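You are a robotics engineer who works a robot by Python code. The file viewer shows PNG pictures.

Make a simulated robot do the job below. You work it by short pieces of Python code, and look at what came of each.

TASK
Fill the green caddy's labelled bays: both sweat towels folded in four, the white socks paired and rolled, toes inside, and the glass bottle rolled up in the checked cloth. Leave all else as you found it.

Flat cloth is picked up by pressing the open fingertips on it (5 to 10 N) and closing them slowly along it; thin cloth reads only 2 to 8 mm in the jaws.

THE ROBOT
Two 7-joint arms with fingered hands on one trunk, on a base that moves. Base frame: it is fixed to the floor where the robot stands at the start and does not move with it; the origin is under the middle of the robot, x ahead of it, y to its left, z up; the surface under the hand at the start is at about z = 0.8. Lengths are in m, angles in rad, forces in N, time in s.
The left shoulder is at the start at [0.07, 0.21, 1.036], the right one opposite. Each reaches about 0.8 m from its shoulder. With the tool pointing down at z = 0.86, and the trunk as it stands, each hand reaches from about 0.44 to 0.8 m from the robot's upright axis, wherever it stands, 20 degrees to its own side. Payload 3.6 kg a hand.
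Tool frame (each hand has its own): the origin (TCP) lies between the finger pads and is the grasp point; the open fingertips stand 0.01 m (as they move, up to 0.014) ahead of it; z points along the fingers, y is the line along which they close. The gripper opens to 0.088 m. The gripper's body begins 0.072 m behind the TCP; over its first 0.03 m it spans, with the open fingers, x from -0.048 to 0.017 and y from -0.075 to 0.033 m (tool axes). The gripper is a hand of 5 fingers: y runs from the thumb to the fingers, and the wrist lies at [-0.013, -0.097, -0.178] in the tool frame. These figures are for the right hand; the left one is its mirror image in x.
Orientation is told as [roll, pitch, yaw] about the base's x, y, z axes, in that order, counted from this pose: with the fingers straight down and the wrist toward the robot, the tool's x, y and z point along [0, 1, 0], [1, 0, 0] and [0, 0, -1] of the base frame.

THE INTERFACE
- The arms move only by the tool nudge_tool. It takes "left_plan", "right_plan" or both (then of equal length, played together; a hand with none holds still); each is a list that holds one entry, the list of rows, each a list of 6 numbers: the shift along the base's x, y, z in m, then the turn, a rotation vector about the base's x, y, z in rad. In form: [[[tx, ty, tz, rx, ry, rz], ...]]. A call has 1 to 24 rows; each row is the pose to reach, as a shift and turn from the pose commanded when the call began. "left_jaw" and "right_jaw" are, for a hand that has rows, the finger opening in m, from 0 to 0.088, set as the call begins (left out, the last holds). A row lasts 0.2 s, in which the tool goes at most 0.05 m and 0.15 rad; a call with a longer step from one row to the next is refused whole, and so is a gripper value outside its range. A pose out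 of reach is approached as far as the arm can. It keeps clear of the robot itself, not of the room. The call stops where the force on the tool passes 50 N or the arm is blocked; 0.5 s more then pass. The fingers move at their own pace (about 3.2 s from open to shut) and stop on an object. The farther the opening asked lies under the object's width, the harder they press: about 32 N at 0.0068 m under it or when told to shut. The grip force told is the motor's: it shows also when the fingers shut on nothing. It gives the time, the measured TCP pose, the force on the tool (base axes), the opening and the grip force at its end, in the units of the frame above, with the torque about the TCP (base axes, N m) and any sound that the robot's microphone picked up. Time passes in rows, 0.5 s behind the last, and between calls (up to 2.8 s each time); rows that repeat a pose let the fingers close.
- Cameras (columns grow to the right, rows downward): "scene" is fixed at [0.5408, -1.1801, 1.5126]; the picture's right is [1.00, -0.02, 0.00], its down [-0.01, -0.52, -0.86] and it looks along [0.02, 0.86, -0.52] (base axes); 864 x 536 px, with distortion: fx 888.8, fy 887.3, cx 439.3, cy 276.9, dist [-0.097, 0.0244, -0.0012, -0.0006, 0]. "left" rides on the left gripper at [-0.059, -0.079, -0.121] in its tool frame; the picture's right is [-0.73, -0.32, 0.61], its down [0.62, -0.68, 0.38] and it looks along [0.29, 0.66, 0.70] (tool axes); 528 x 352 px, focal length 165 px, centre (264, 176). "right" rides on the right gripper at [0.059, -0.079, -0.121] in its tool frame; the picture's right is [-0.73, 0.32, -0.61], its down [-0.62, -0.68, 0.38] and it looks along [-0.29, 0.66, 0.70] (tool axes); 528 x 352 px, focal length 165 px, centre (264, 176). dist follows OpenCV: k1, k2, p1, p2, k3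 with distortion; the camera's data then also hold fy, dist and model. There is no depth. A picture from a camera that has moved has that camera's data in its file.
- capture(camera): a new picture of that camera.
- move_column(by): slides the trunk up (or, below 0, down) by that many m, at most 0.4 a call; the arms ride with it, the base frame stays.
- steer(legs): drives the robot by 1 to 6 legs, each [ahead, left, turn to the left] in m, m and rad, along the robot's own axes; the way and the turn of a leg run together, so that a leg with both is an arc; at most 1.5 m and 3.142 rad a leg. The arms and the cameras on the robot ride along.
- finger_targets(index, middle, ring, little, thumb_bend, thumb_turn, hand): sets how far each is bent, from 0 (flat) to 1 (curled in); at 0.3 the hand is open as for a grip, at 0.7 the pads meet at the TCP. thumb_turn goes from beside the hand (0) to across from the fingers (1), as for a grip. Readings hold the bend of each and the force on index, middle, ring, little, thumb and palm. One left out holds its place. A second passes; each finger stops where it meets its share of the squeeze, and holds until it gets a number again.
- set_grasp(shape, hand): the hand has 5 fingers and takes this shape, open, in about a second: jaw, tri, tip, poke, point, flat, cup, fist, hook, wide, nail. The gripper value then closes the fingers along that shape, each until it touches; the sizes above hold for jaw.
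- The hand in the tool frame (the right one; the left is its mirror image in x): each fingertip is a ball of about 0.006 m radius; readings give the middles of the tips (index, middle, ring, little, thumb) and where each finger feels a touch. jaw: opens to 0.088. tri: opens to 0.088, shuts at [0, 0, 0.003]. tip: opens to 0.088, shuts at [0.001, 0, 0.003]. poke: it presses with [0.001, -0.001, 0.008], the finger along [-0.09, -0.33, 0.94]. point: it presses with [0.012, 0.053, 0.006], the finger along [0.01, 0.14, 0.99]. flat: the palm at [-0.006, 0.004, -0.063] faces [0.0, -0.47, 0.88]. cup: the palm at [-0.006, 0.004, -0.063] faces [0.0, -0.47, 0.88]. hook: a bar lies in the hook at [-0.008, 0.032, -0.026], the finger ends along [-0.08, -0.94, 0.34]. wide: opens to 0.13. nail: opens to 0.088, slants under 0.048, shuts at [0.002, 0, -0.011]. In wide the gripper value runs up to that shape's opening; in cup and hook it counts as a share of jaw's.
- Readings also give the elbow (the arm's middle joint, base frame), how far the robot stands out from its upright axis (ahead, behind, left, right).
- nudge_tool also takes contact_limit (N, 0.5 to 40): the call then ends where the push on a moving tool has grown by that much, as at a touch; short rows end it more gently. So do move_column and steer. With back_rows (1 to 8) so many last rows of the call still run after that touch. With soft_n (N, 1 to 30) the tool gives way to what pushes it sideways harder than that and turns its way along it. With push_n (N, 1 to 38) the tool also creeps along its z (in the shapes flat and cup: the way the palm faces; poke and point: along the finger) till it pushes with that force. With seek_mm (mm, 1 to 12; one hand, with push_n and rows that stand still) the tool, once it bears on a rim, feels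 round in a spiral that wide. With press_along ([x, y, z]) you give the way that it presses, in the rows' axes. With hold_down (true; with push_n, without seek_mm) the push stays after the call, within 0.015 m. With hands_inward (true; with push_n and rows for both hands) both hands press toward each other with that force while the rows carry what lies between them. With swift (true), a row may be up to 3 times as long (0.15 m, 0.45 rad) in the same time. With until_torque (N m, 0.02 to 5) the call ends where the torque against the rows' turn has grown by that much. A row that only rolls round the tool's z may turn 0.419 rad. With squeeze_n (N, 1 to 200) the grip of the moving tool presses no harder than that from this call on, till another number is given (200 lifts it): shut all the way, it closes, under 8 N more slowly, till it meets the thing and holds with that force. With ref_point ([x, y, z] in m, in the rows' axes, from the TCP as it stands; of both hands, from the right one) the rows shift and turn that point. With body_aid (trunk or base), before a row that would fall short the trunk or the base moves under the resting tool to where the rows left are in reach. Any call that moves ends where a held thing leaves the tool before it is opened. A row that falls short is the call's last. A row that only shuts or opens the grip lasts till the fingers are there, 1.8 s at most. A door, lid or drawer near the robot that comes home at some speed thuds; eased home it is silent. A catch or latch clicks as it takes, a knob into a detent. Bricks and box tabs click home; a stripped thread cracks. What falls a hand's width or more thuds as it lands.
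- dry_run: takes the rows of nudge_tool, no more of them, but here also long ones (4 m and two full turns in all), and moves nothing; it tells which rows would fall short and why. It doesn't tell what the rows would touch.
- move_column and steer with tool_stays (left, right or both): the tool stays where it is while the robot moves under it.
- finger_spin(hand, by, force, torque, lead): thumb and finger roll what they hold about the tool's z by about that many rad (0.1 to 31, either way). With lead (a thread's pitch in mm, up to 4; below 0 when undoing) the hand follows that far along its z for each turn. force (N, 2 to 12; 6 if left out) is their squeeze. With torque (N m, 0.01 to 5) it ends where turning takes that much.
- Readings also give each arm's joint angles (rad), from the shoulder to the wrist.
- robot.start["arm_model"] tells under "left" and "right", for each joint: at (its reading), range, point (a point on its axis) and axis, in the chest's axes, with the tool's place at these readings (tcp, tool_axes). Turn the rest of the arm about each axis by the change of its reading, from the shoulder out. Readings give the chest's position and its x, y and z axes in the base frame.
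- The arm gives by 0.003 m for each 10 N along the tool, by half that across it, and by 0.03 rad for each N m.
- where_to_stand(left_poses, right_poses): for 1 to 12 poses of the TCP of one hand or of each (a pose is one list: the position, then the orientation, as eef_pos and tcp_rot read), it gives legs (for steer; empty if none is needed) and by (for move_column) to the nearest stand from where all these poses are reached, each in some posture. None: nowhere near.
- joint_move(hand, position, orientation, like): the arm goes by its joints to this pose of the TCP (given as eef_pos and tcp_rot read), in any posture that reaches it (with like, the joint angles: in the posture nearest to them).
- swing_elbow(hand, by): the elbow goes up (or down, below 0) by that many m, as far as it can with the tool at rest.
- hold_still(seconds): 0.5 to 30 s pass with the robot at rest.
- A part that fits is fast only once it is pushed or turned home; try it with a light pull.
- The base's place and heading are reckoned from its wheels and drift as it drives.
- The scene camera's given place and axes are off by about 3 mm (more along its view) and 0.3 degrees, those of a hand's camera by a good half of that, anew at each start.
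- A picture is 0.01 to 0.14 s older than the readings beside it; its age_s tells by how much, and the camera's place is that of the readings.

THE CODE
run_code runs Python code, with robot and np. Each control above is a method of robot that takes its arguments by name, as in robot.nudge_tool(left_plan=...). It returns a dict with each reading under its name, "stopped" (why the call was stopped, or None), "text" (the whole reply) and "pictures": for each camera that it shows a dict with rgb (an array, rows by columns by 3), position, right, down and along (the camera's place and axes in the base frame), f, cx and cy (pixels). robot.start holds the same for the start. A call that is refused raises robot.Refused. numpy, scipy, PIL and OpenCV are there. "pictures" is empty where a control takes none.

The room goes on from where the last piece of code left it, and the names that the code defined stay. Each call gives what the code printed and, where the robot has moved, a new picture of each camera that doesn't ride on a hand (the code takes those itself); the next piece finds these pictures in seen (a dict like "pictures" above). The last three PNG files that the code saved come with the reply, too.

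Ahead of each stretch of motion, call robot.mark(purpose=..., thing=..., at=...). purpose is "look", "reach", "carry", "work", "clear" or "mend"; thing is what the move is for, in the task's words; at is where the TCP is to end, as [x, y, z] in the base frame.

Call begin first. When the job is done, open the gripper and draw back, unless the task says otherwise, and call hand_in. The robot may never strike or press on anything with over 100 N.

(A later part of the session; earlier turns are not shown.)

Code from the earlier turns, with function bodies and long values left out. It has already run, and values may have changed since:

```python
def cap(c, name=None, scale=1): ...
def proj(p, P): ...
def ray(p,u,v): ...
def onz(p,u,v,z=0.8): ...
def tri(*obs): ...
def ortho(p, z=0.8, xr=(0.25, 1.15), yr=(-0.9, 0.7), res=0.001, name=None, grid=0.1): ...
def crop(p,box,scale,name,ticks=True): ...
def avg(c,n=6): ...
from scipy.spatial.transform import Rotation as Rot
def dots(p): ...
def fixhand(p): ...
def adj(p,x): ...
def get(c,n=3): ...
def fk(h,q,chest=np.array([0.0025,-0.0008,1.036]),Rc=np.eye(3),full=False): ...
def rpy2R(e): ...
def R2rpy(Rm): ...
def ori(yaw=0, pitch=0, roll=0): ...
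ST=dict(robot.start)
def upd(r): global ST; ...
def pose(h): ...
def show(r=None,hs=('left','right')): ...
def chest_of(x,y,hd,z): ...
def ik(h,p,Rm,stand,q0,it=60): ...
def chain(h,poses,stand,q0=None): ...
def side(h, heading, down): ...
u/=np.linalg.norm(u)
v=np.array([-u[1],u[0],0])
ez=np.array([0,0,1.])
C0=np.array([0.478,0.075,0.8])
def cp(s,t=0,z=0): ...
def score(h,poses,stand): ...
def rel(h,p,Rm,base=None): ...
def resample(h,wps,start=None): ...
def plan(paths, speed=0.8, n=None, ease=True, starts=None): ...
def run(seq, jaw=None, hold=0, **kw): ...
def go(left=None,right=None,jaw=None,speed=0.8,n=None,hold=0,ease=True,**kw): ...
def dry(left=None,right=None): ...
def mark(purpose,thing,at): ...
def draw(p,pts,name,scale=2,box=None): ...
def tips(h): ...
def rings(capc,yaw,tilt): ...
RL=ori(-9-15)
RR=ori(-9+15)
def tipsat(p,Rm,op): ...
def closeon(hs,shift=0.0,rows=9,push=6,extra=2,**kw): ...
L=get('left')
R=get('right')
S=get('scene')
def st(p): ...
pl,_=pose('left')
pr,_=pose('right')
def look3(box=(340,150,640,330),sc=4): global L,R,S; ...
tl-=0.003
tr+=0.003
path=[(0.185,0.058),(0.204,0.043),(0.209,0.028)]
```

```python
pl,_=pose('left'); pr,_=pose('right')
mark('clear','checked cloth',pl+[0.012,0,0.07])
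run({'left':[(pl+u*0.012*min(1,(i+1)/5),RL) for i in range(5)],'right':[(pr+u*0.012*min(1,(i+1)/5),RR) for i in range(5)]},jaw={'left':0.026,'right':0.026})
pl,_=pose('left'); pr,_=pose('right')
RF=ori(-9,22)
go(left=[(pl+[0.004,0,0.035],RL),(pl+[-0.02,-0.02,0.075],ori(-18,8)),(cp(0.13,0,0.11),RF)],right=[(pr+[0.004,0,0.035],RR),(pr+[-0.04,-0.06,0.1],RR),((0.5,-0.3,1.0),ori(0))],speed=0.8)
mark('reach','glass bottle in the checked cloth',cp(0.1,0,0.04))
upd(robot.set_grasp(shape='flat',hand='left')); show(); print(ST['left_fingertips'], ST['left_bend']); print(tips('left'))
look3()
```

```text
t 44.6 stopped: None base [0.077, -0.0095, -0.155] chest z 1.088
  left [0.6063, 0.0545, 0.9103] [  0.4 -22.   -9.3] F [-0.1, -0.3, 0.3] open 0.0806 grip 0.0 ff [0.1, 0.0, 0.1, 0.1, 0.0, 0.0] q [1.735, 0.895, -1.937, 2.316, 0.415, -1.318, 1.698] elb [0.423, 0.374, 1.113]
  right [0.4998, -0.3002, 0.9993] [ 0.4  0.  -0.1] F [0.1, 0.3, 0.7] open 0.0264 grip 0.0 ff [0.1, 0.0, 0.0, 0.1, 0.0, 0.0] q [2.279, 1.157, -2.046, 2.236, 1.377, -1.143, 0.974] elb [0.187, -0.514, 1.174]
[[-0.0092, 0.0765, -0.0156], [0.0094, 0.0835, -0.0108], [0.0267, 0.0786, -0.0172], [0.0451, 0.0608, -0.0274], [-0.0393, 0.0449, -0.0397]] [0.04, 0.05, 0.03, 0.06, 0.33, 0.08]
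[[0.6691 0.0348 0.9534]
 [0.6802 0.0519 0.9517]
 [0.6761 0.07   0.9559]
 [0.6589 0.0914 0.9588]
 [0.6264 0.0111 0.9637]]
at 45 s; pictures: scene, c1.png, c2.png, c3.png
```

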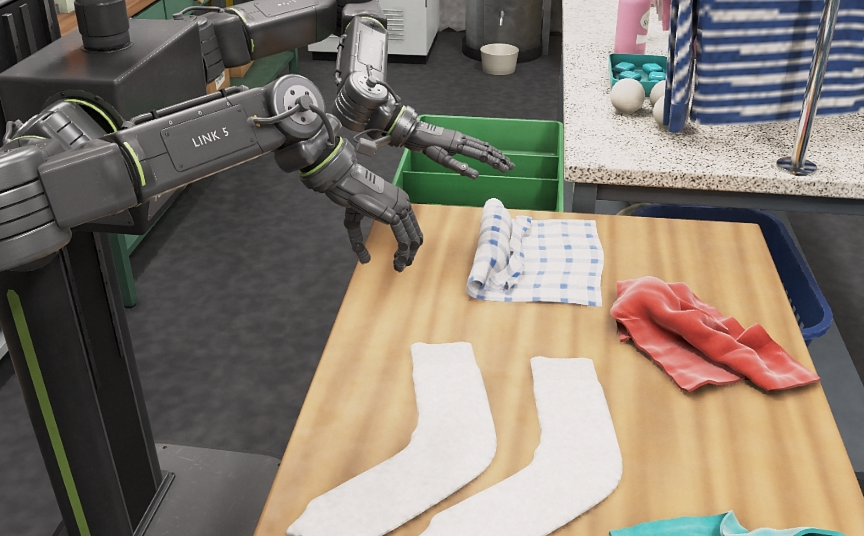

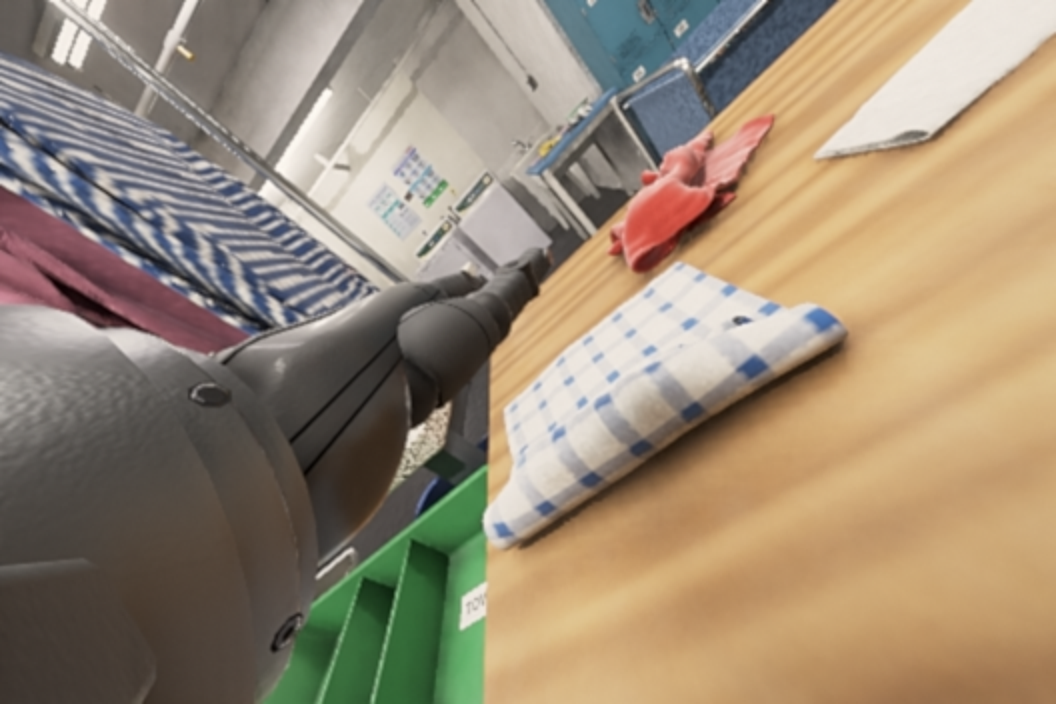

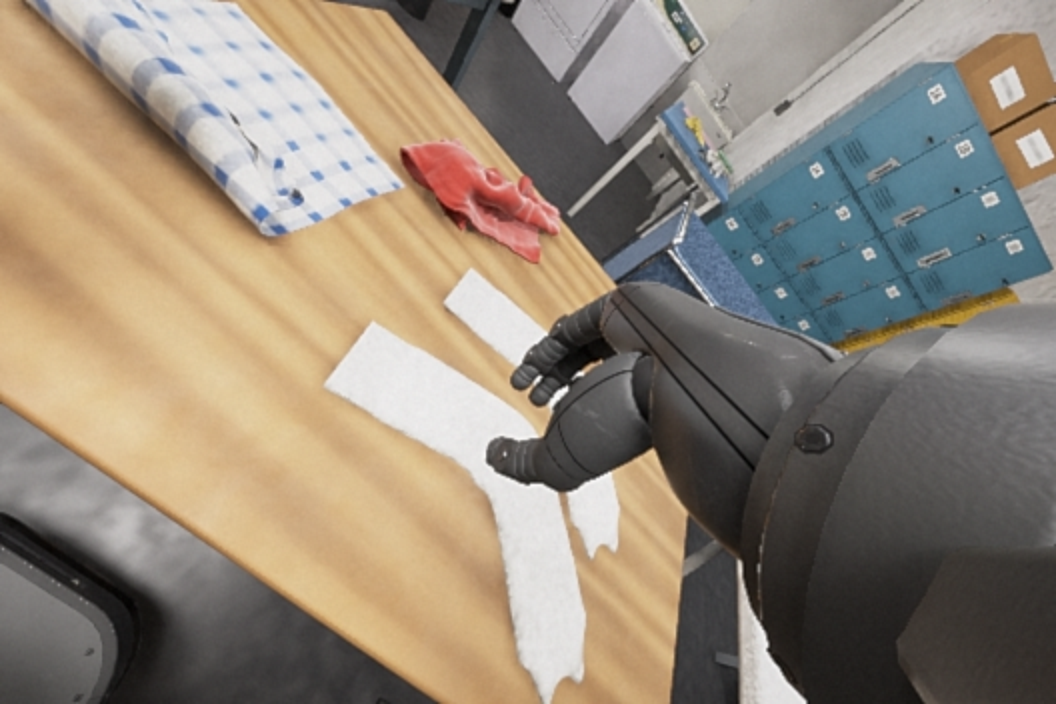

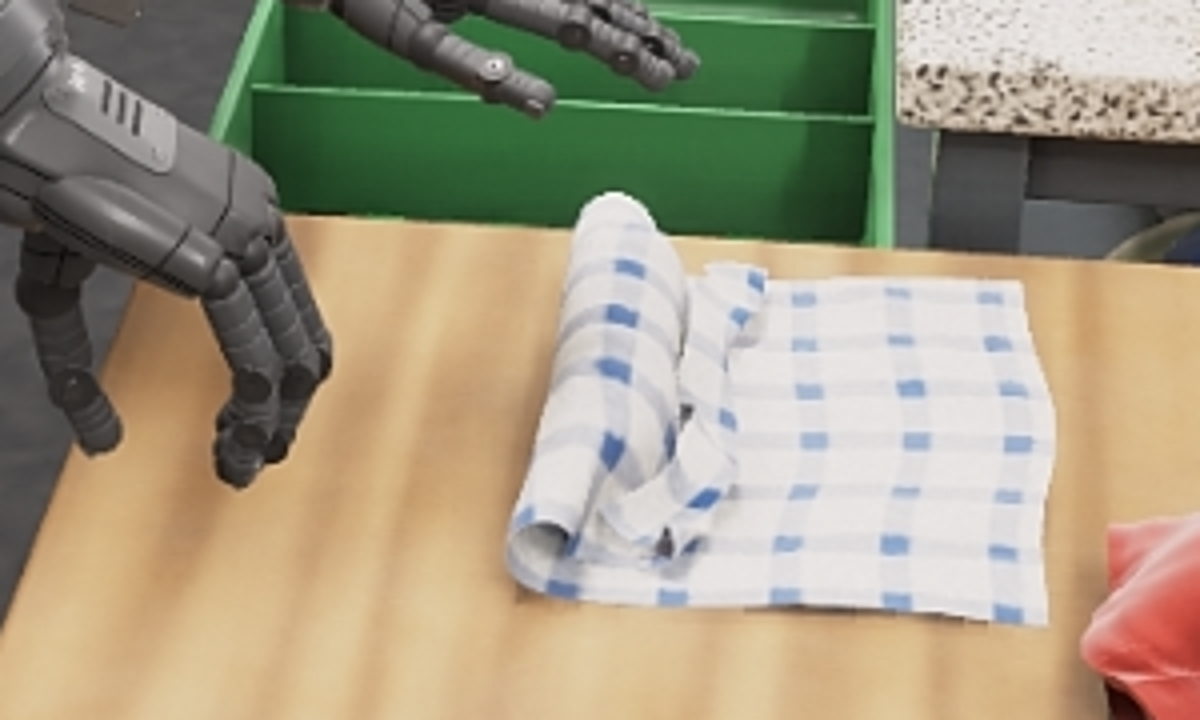

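```python
for (a,b) in [(612,196),(618,345),(610,440)]: print(st(onz(S,340+a/4,150+b/4,0.848)))
for (a,b) in [(548,340),(530,440),(680,340),(675,440)]: print('side',st(onz(S,340+a/4,150+b/4,0.825)))
for (a,b) in [(1022,282),(1055,425),(1048,625)]: print('end',st(onz(S,340+a/4,150+b/4,0.802)))
RF=ori(-9,30)
def flatpose(h,contact,Rm,back=0.015):
    # TCP so that the point of the fingers' underside 'back' behind the middle tip is at contact
    sx=1 if h=='left' else -1
    tipu=np.array([sx*0.0094,0.0807,-0.0055]); palm=np.array([sx*0.006,0.004,-0.063]); d=(palm-tipu)/np.linalg.norm(palm-tipu)
    return contact-Rm@(tipu+d*back)
a0=flatpose('left',cp(0.172,0.014,0.05),RF,0.015); a1=flatpose('left',cp(0.272,0.014,0.052),RF,0.115)
b0=flatpose('left',cp(0.272,0.014,0.053),RF,0.015); b1=flatpose('left',cp(0.372,0.014,0.054),RF,0.115)
print(st(a0),st(a1),st(b0),st(b1))
dry(left=[(a0,RF),(a1,RF),(b0,RF),(b1,RF)])
```

```text
[0.177  0.0906 0.048 ]
[ 0.1894 -0.0362  0.048 ]
[ 0.1921 -0.1083  0.048 ]
side [0.159  0.0055 0.025 ]
side [ 0.1597 -0.0735  0.025 ]
side [0.2112 0.0128 0.025 ]
side [ 0.2143 -0.066   0.025 ]
end [0.3509 0.1257 0.002 ]
end [0.3617 0.0055 0.002 ]
end [ 0.3555 -0.1403  0.002 ]
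[0.1197 0.0052 0.0031] [ 0.319   0.0087 -0.0068] [0.2197 0.0052 0.0061] [ 0.419   0.0087 -0.0048]
every row is in reach
at 45 s; pictures: scene
```

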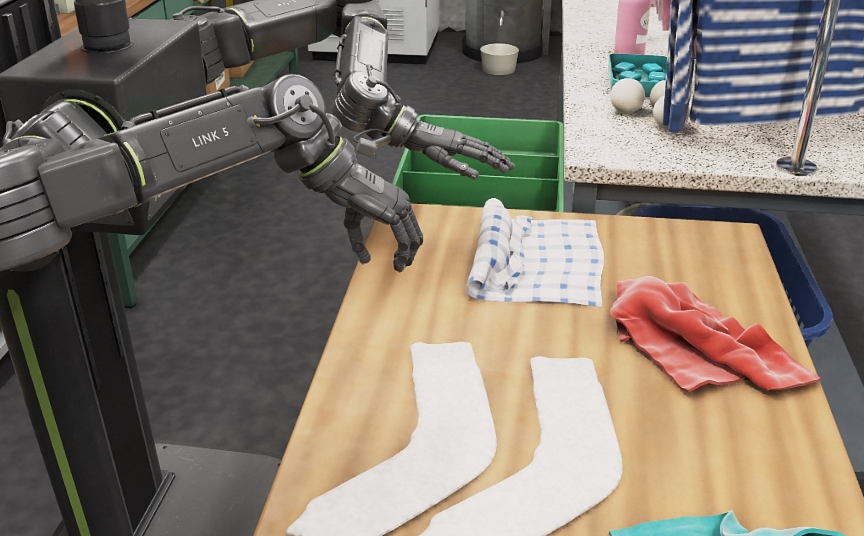

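```python
a0=flatpose('left',cp(0.185,0.012,0.053),RF,0.02); a1=flatpose('left',cp(0.27,0.012,0.054),RF,0.105)
mark('reach','glass bottle in the checked cloth',a0)
go(left=[(a0+[0,0,0.012],RF)],speed=0.6)
go(left=[(a0+[0,0,-0.012],RF)],n=5,ease=False,contact_limit=3); show(hs=['left']); print(tips('left'))
look3()
```

```text
t 47.5 stopped: None base [0.077, -0.0095, -0.155] chest z 1.0868
  left [0.6152, 0.0567, 0.794] [ -0.4 -30.3  -9. ] F [-0.6, -0.9, 0.7] open 0.0 grip 0.1 ff [0.0, 0.1, 0.0, 0.0, 0.1, 0.0] q [1.422, 0.815, -2.093, 2.145, -0.148, -1.311, 1.967] elb [0.432, 0.355, 1.039]
[[0.6731 0.0376 0.8531]
 [0.6856 0.0553 0.8534]
 [0.6789 0.0732 0.8525]
 [0.6611 0.0959 0.8518]
 [0.6314 0.0202 0.8519]]
at 48 s; pictures: scene, c1.png, c2.png, c3.png
```

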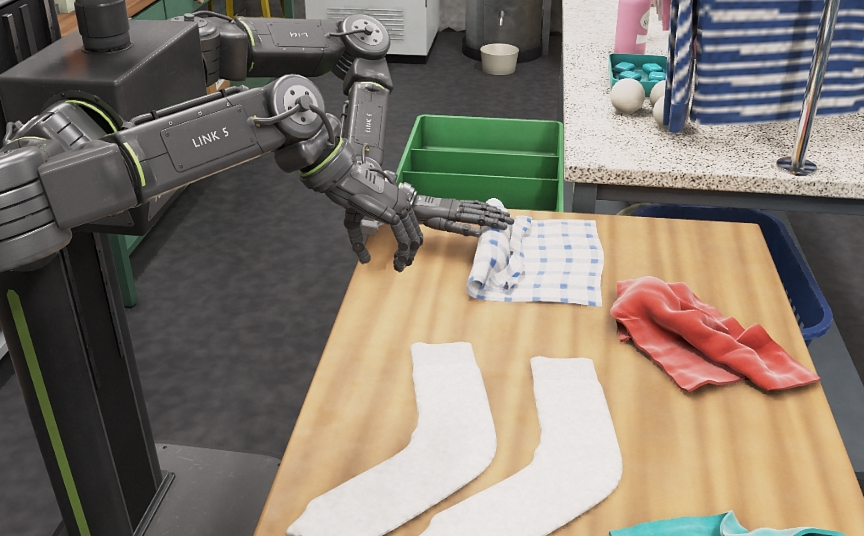

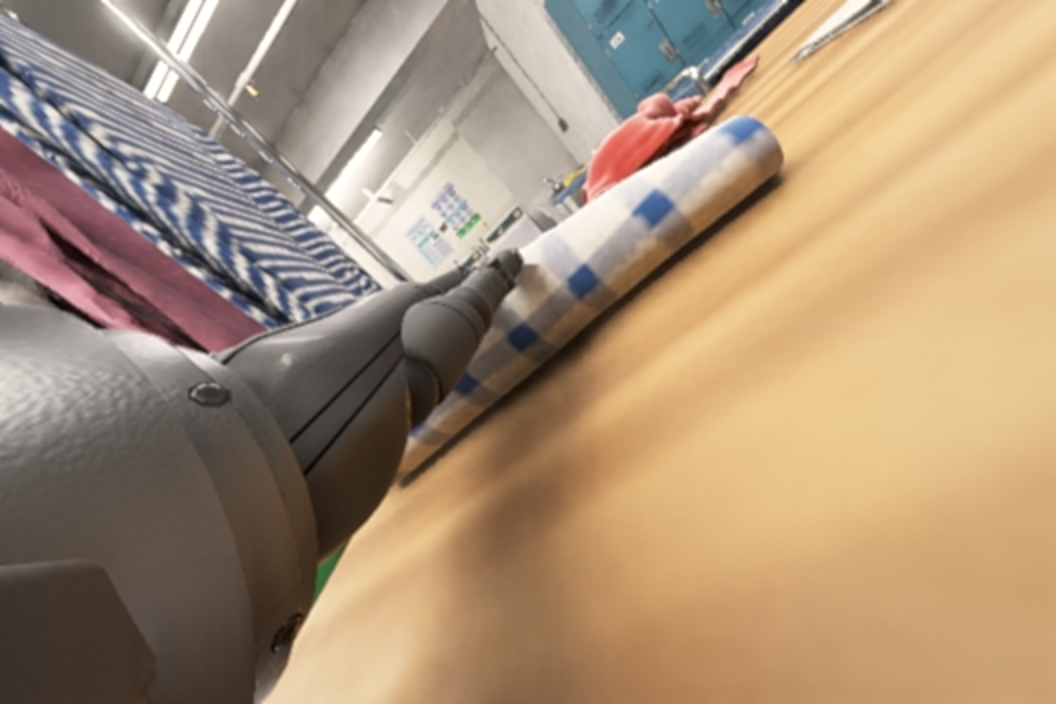

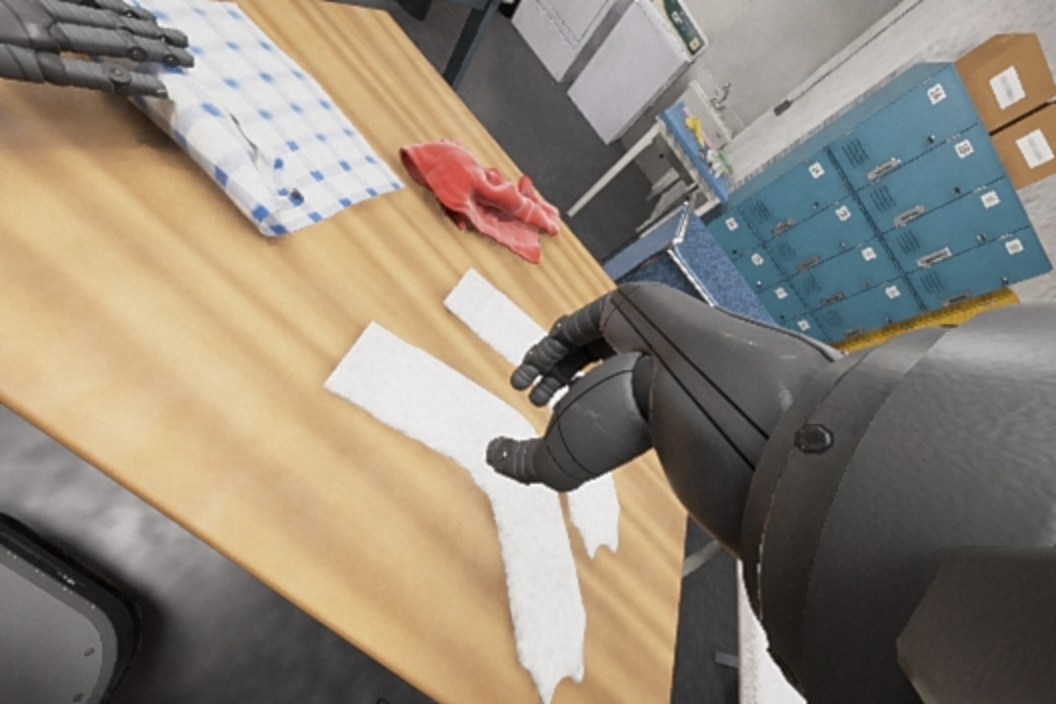

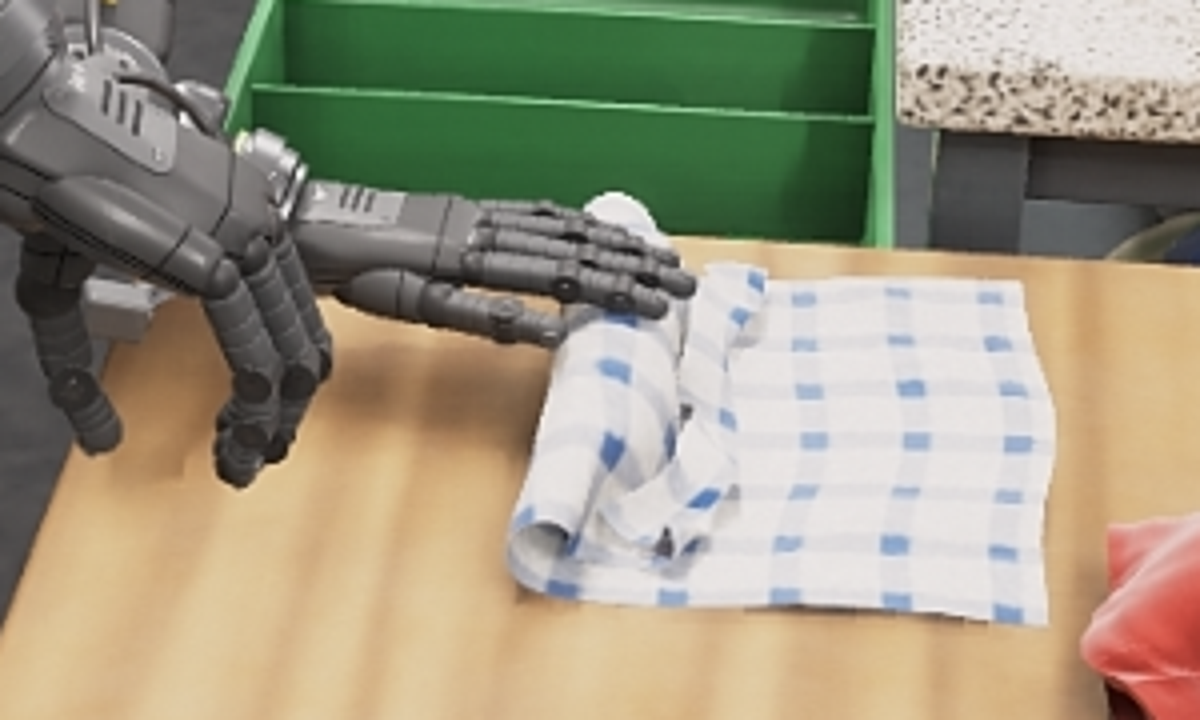

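```python
p,Rm=pose('left')
mark('work','glass bottle in the checked cloth',p+u*0.09)
seq=[(p,Rm)]*2+[(p+u*0.09*(i+1)/10+ez*0.002*(i+1)/10,Rm) for i in range(10)]
run({'left':seq},push_n=4); show(hs=['left']); print(tips('left'))
look3()
```

```text
t 50.5 stopped: None base [0.077, -0.0095, -0.155] chest z 1.0868
  left [0.7037, 0.043, 0.7976] [ -1.1 -30.5  -8.6] F [-1.8, 0.7, 9.1] open 0.0 grip 0.0 ff [0.1, 0.0, 0.1, 0.1, 0.1, 0.0] q [1.424, 0.723, -1.99, 1.82, -0.049, -1.059, 1.922] elb [0.448, 0.329, 1.039]
[[0.7615 0.0245 0.857 ]
 [0.7723 0.0422 0.8526]
 [0.7673 0.0602 0.856 ]
 [0.7498 0.0831 0.8546]
 [0.719  0.0081 0.8569]]
at 51 s; pictures: scene, c1.png, c2.png, c3.png
```

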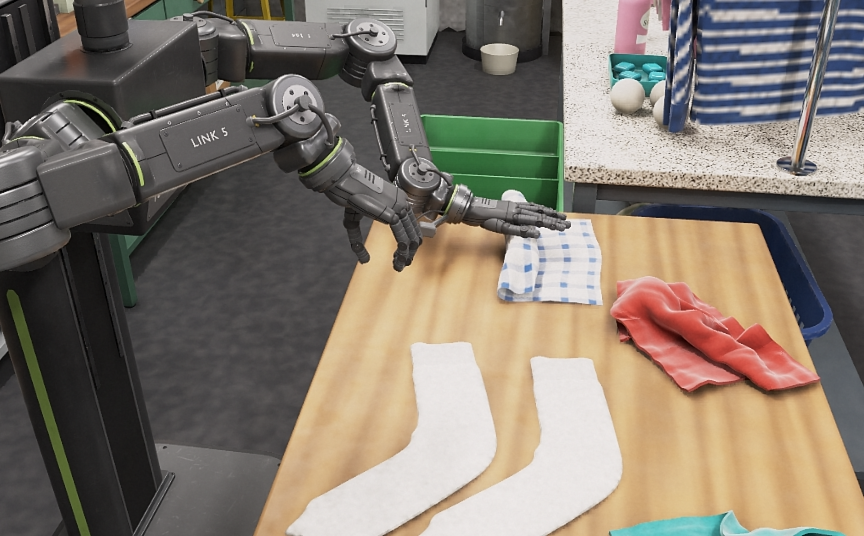

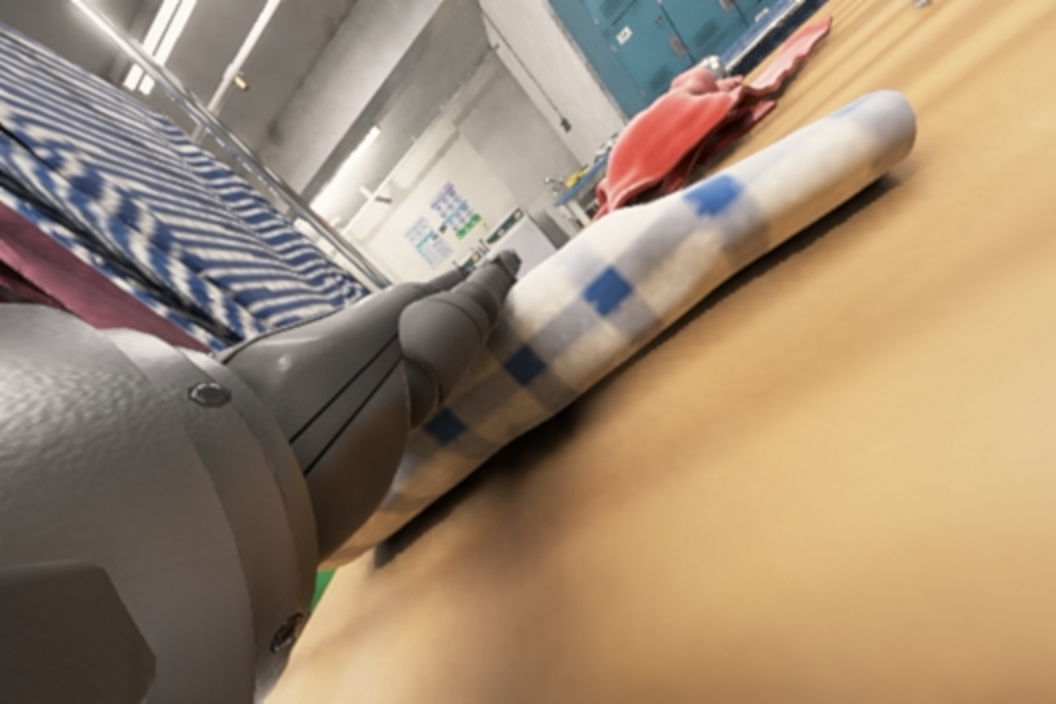

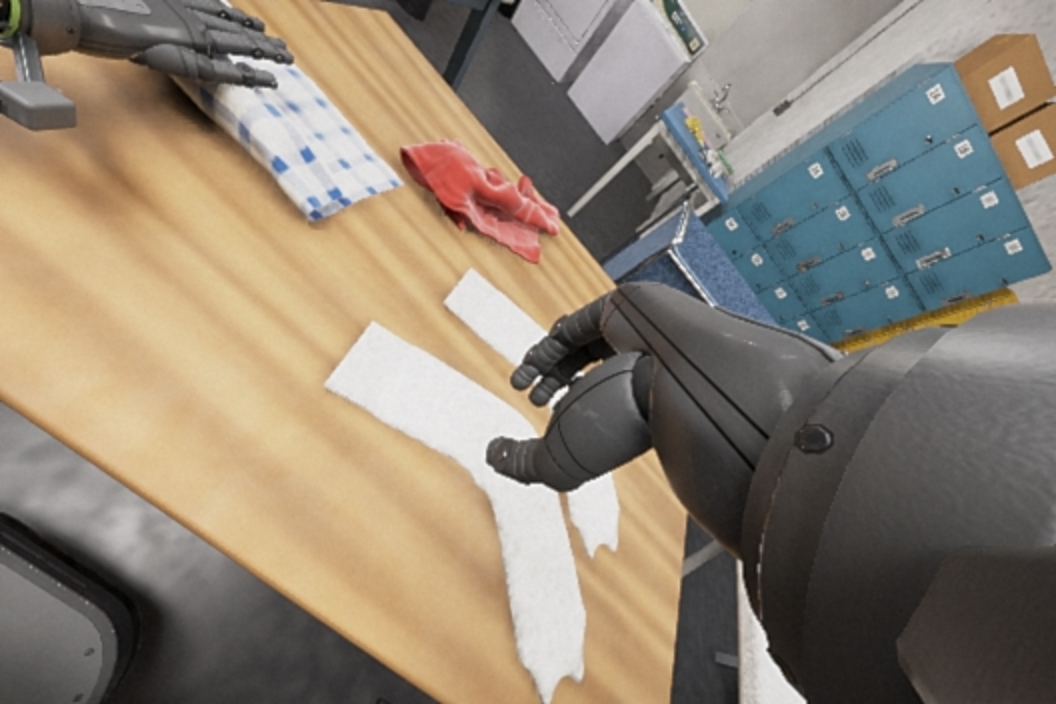

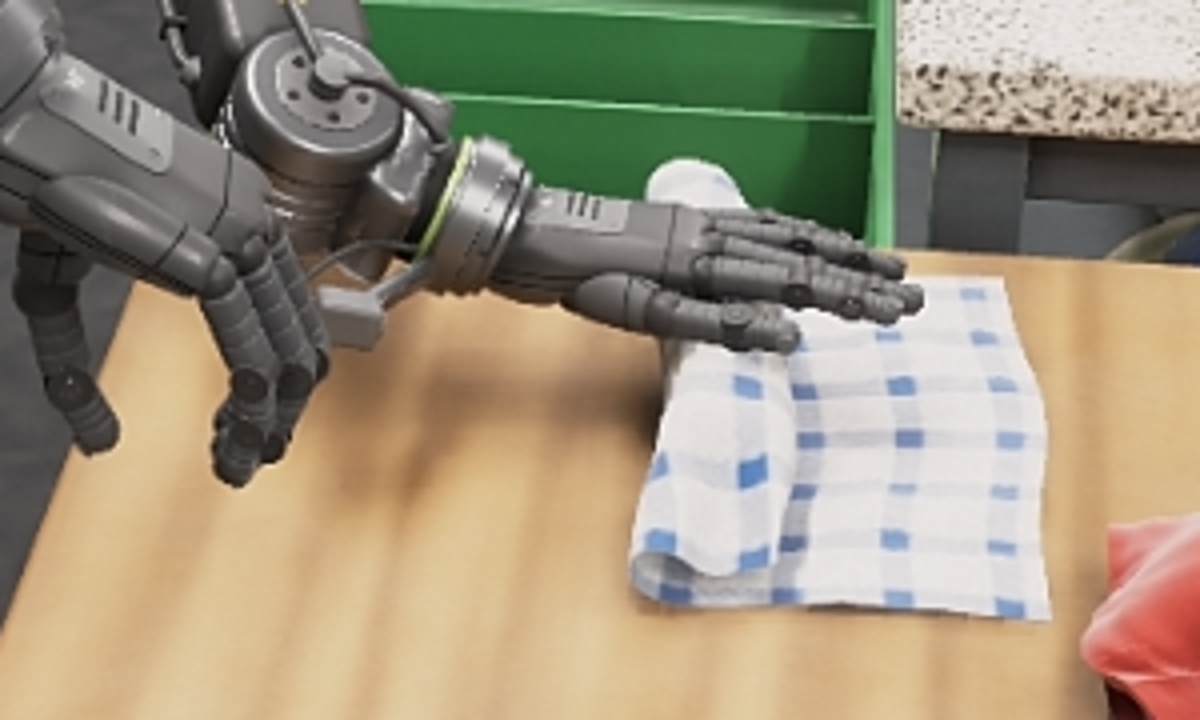

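```python
p,Rm=pose('left')
mark('work','glass bottle in the checked cloth',p+u*0.07)
seq=[(p+u*0.07*(i+1)/9+ez*0.002*(i+1)/9,Rot.from_rotvec(-ez*0.04*(i+1)/9).as_matrix()@Rm) for i in range(9)]
run({'left':seq},push_n=4); show(hs=['left'])
p,Rm=pose('left')
go(left=[(p+ez*0.016,Rm),(p+ez*0.03-u*0.035,RF),(p+ez*0.025-u*0.075,RF)],speed=0.5); show(hs=['left']); print(st(tips('left')[1]))
look3()
```

```text
t 53.1 stopped: None base [0.077, -0.0095, -0.155] chest z 1.0868
  left [0.7732, 0.0326, 0.7981] [ -0.1 -29.9 -11.3] F [-1.1, 0.1, 3.0] open 0.0 grip 0.0 ff [0.0, 0.0, 0.0, 0.0, 0.1, 0.0] q [1.422, 0.613, -1.943, 1.51, 0.028, -0.82, 1.841] elb [0.461, 0.298, 1.037]
t 54.6 stopped: None base [0.077, -0.0095, -0.155] chest z 1.0878
  left [0.6989, 0.044, 0.8219] [  0.  -30.4  -9.2] F [-0.1, -0.5, 1.0] open 0.0 grip 0.0 ff [0.0, 0.0, 0.0, 0.0, 0.0, 0.0] q [1.466, 0.752, -1.969, 1.89, 0.009, -1.094, 1.854] elb [0.445, 0.337, 1.052]
[0.2914 0.0125 0.078 ]
at 55 s; pictures: scene, c1.png, c2.png, c3.png
```

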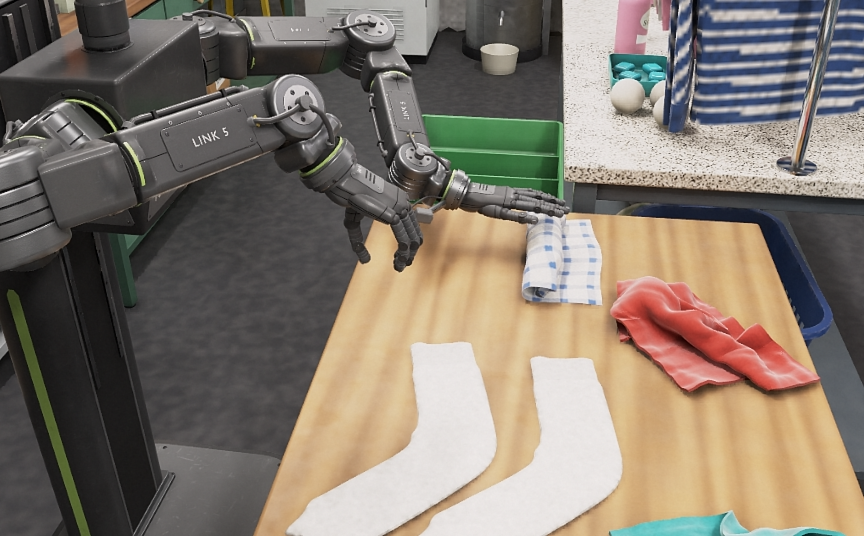

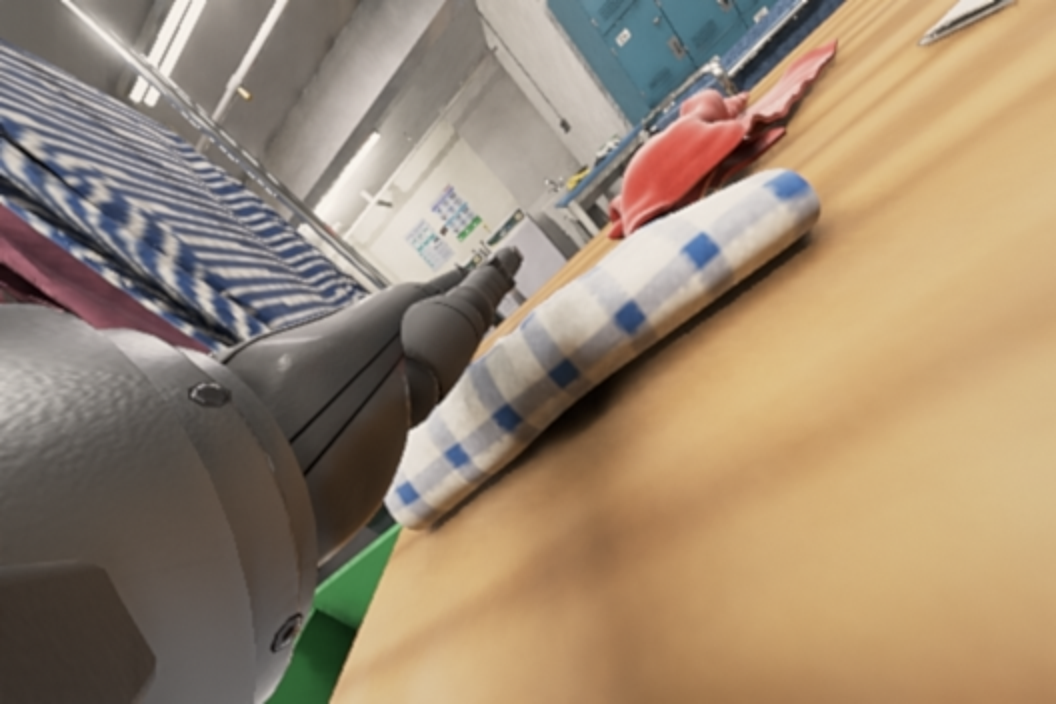

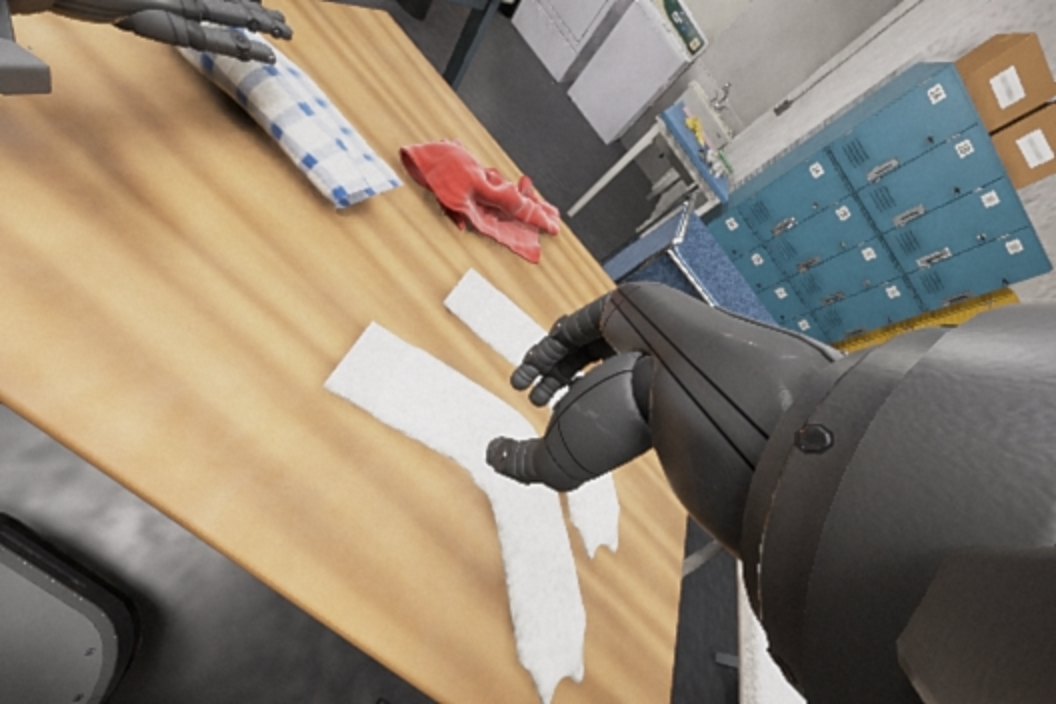

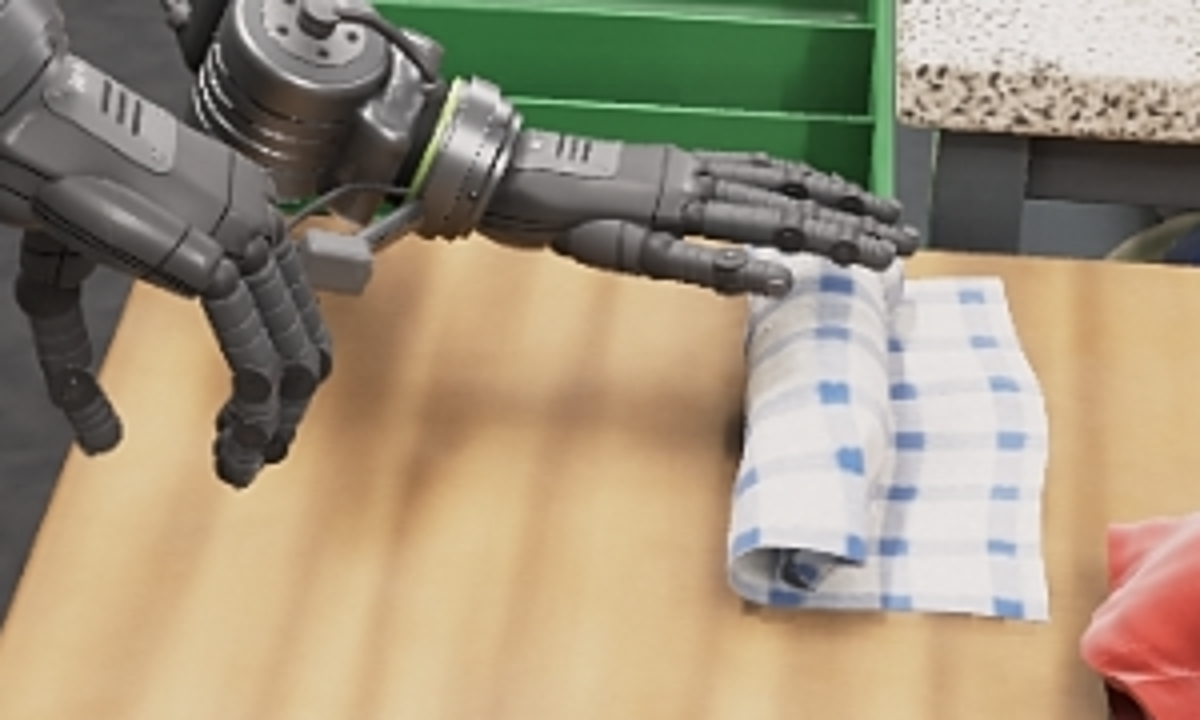

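```python
p,Rm=pose('left'); p1=p-u*0.006; p1[2]=0.7985
mark('work','glass bottle in the checked cloth',p1+u*0.2)
go(left=[(p1,RF)],n=4)
p,Rm=pose('left')
seq=[(p,Rm)]*2+[(p+u*0.2*(i+1)/21+ez*0.003*min(1,(i+1)/10),Rm) for i in range(21)]
run({'left':seq},push_n=4); show(hs=['left'])
look3((400,150,700,330))
```

```text
t 61.0 stopped: None base [0.077, -0.0095, -0.155] chest z 1.0878
  left [0.892, 0.0134, 0.7974] [ -0.2 -29.7  -8.8] F [-1.7, -0.5, 0.3] open 0.0 grip 0.0 ff [0.0, 0.0, 0.0, 0.0, 0.1, 0.1] q [1.339, 0.208, -1.861, 0.609, 0.288, -0.38, 1.592] elb [0.476, 0.176, 1.009]
at 61 s; pictures: scene, c1.png, c2.png, c3.png
```

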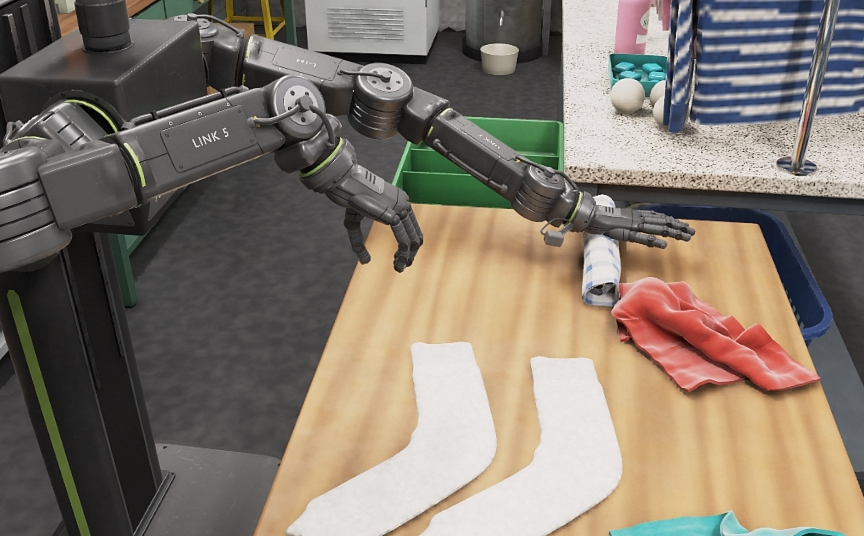

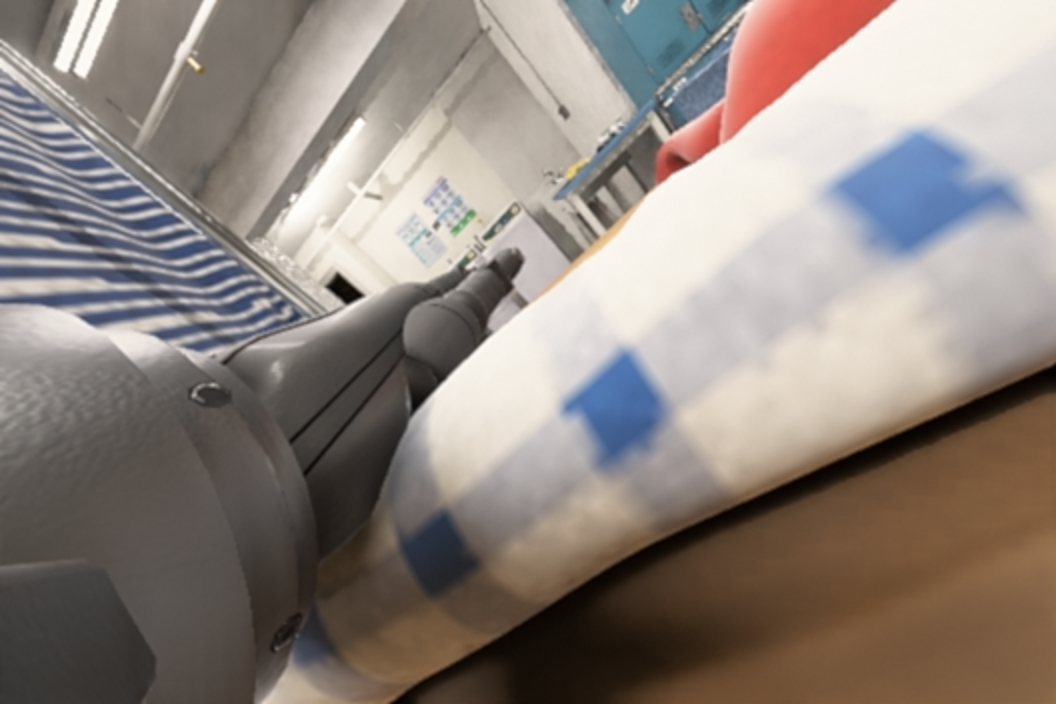

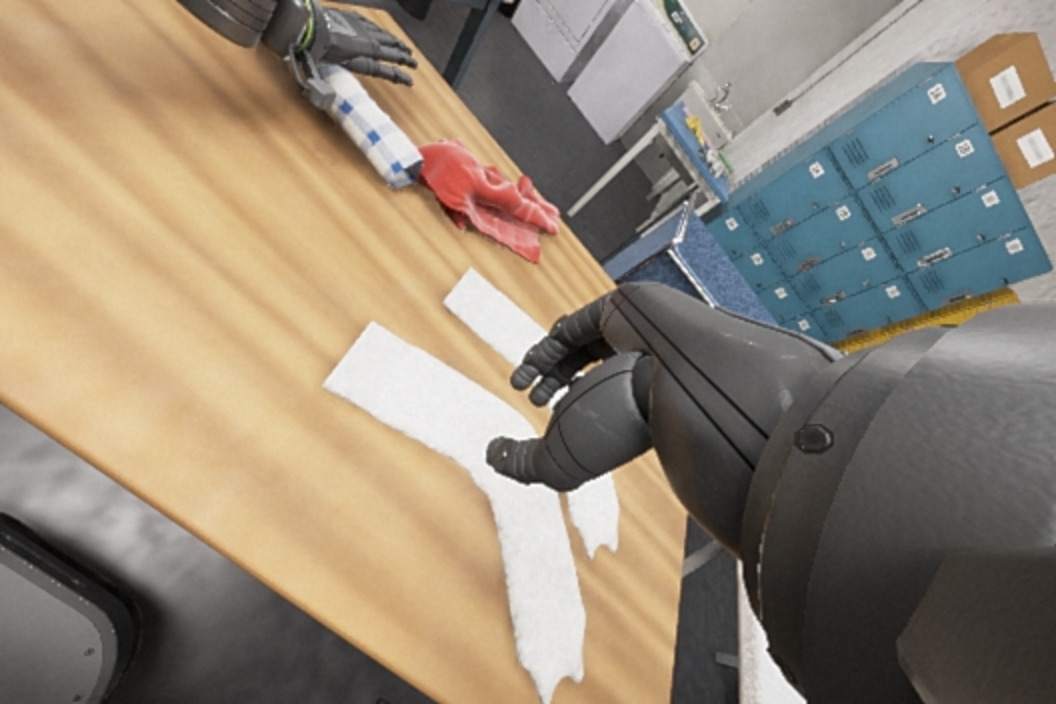

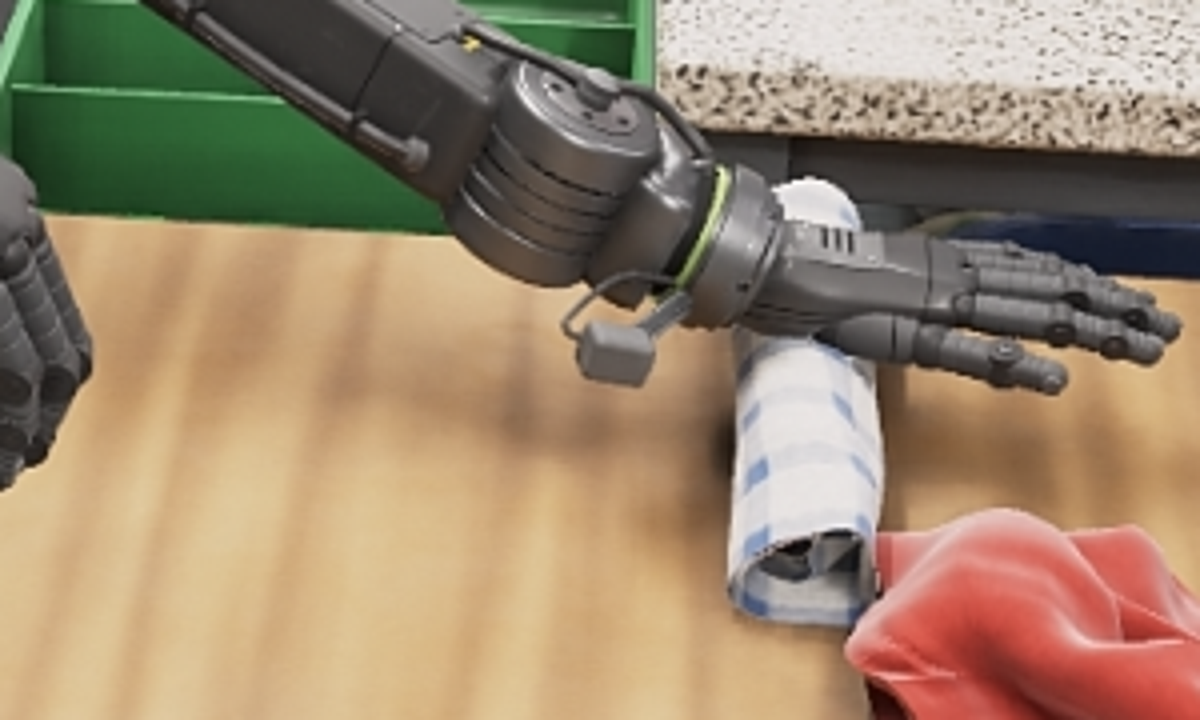

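```python
p,Rm=pose('left')
for (a,b) in [(812,182),(810,350),(808,450),(805,535)]: print(st(onz(S,400+a/4,150+b/4,0.852)))
for (a,b) in [(738,400),(875,400),(730,560),(872,540)]: print('side',st(onz(S,400+a/4,150+b/4,0.826)))
mark('reach','glass bottle in the checked cloth',cp(0.355,0.01,0.025))
RG=ori(-7,8,-20)
go(left=[(p+ez*0.025,Rm),(p+ez*0.075-u*0.04,ori(-8,20,-8)),(cp(0.345,0.035,0.125),RG)],speed=0.6)
upd(robot.set_grasp(shape='jaw',hand='left')); show(hs=['left'])
look3((380,100,680,330))
```

```text
[0.3586 0.1217 0.052 ]
[ 0.3541 -0.0244  0.052 ]
[ 0.3515 -0.1003  0.052 ]
[ 0.3491 -0.1595  0.052 ]
side [ 0.329  -0.0211  0.026 ]
side [ 0.382  -0.0137  0.026 ]
side [ 0.3253 -0.1381  0.026 ]
side [ 0.3768 -0.1174  0.026 ]
t 63.9 stopped: None base [0.077, -0.0095, -0.155] chest z 1.0882
  left [0.8234, 0.0556, 0.9253] [-20.   -8.2  -6.9] F [-1.0, 0.2, -0.2] open 0.084 grip 0.1 ff [0.1, 0.0, 0.0, 0.0, 0.1, 0.0] q [1.702, 0.613, -1.873, 1.143, 1.531, -0.576, 0.773] elb [0.465, 0.297, 1.115]
at 64 s; pictures: scene, c1.png, c2.png, c3.png
```

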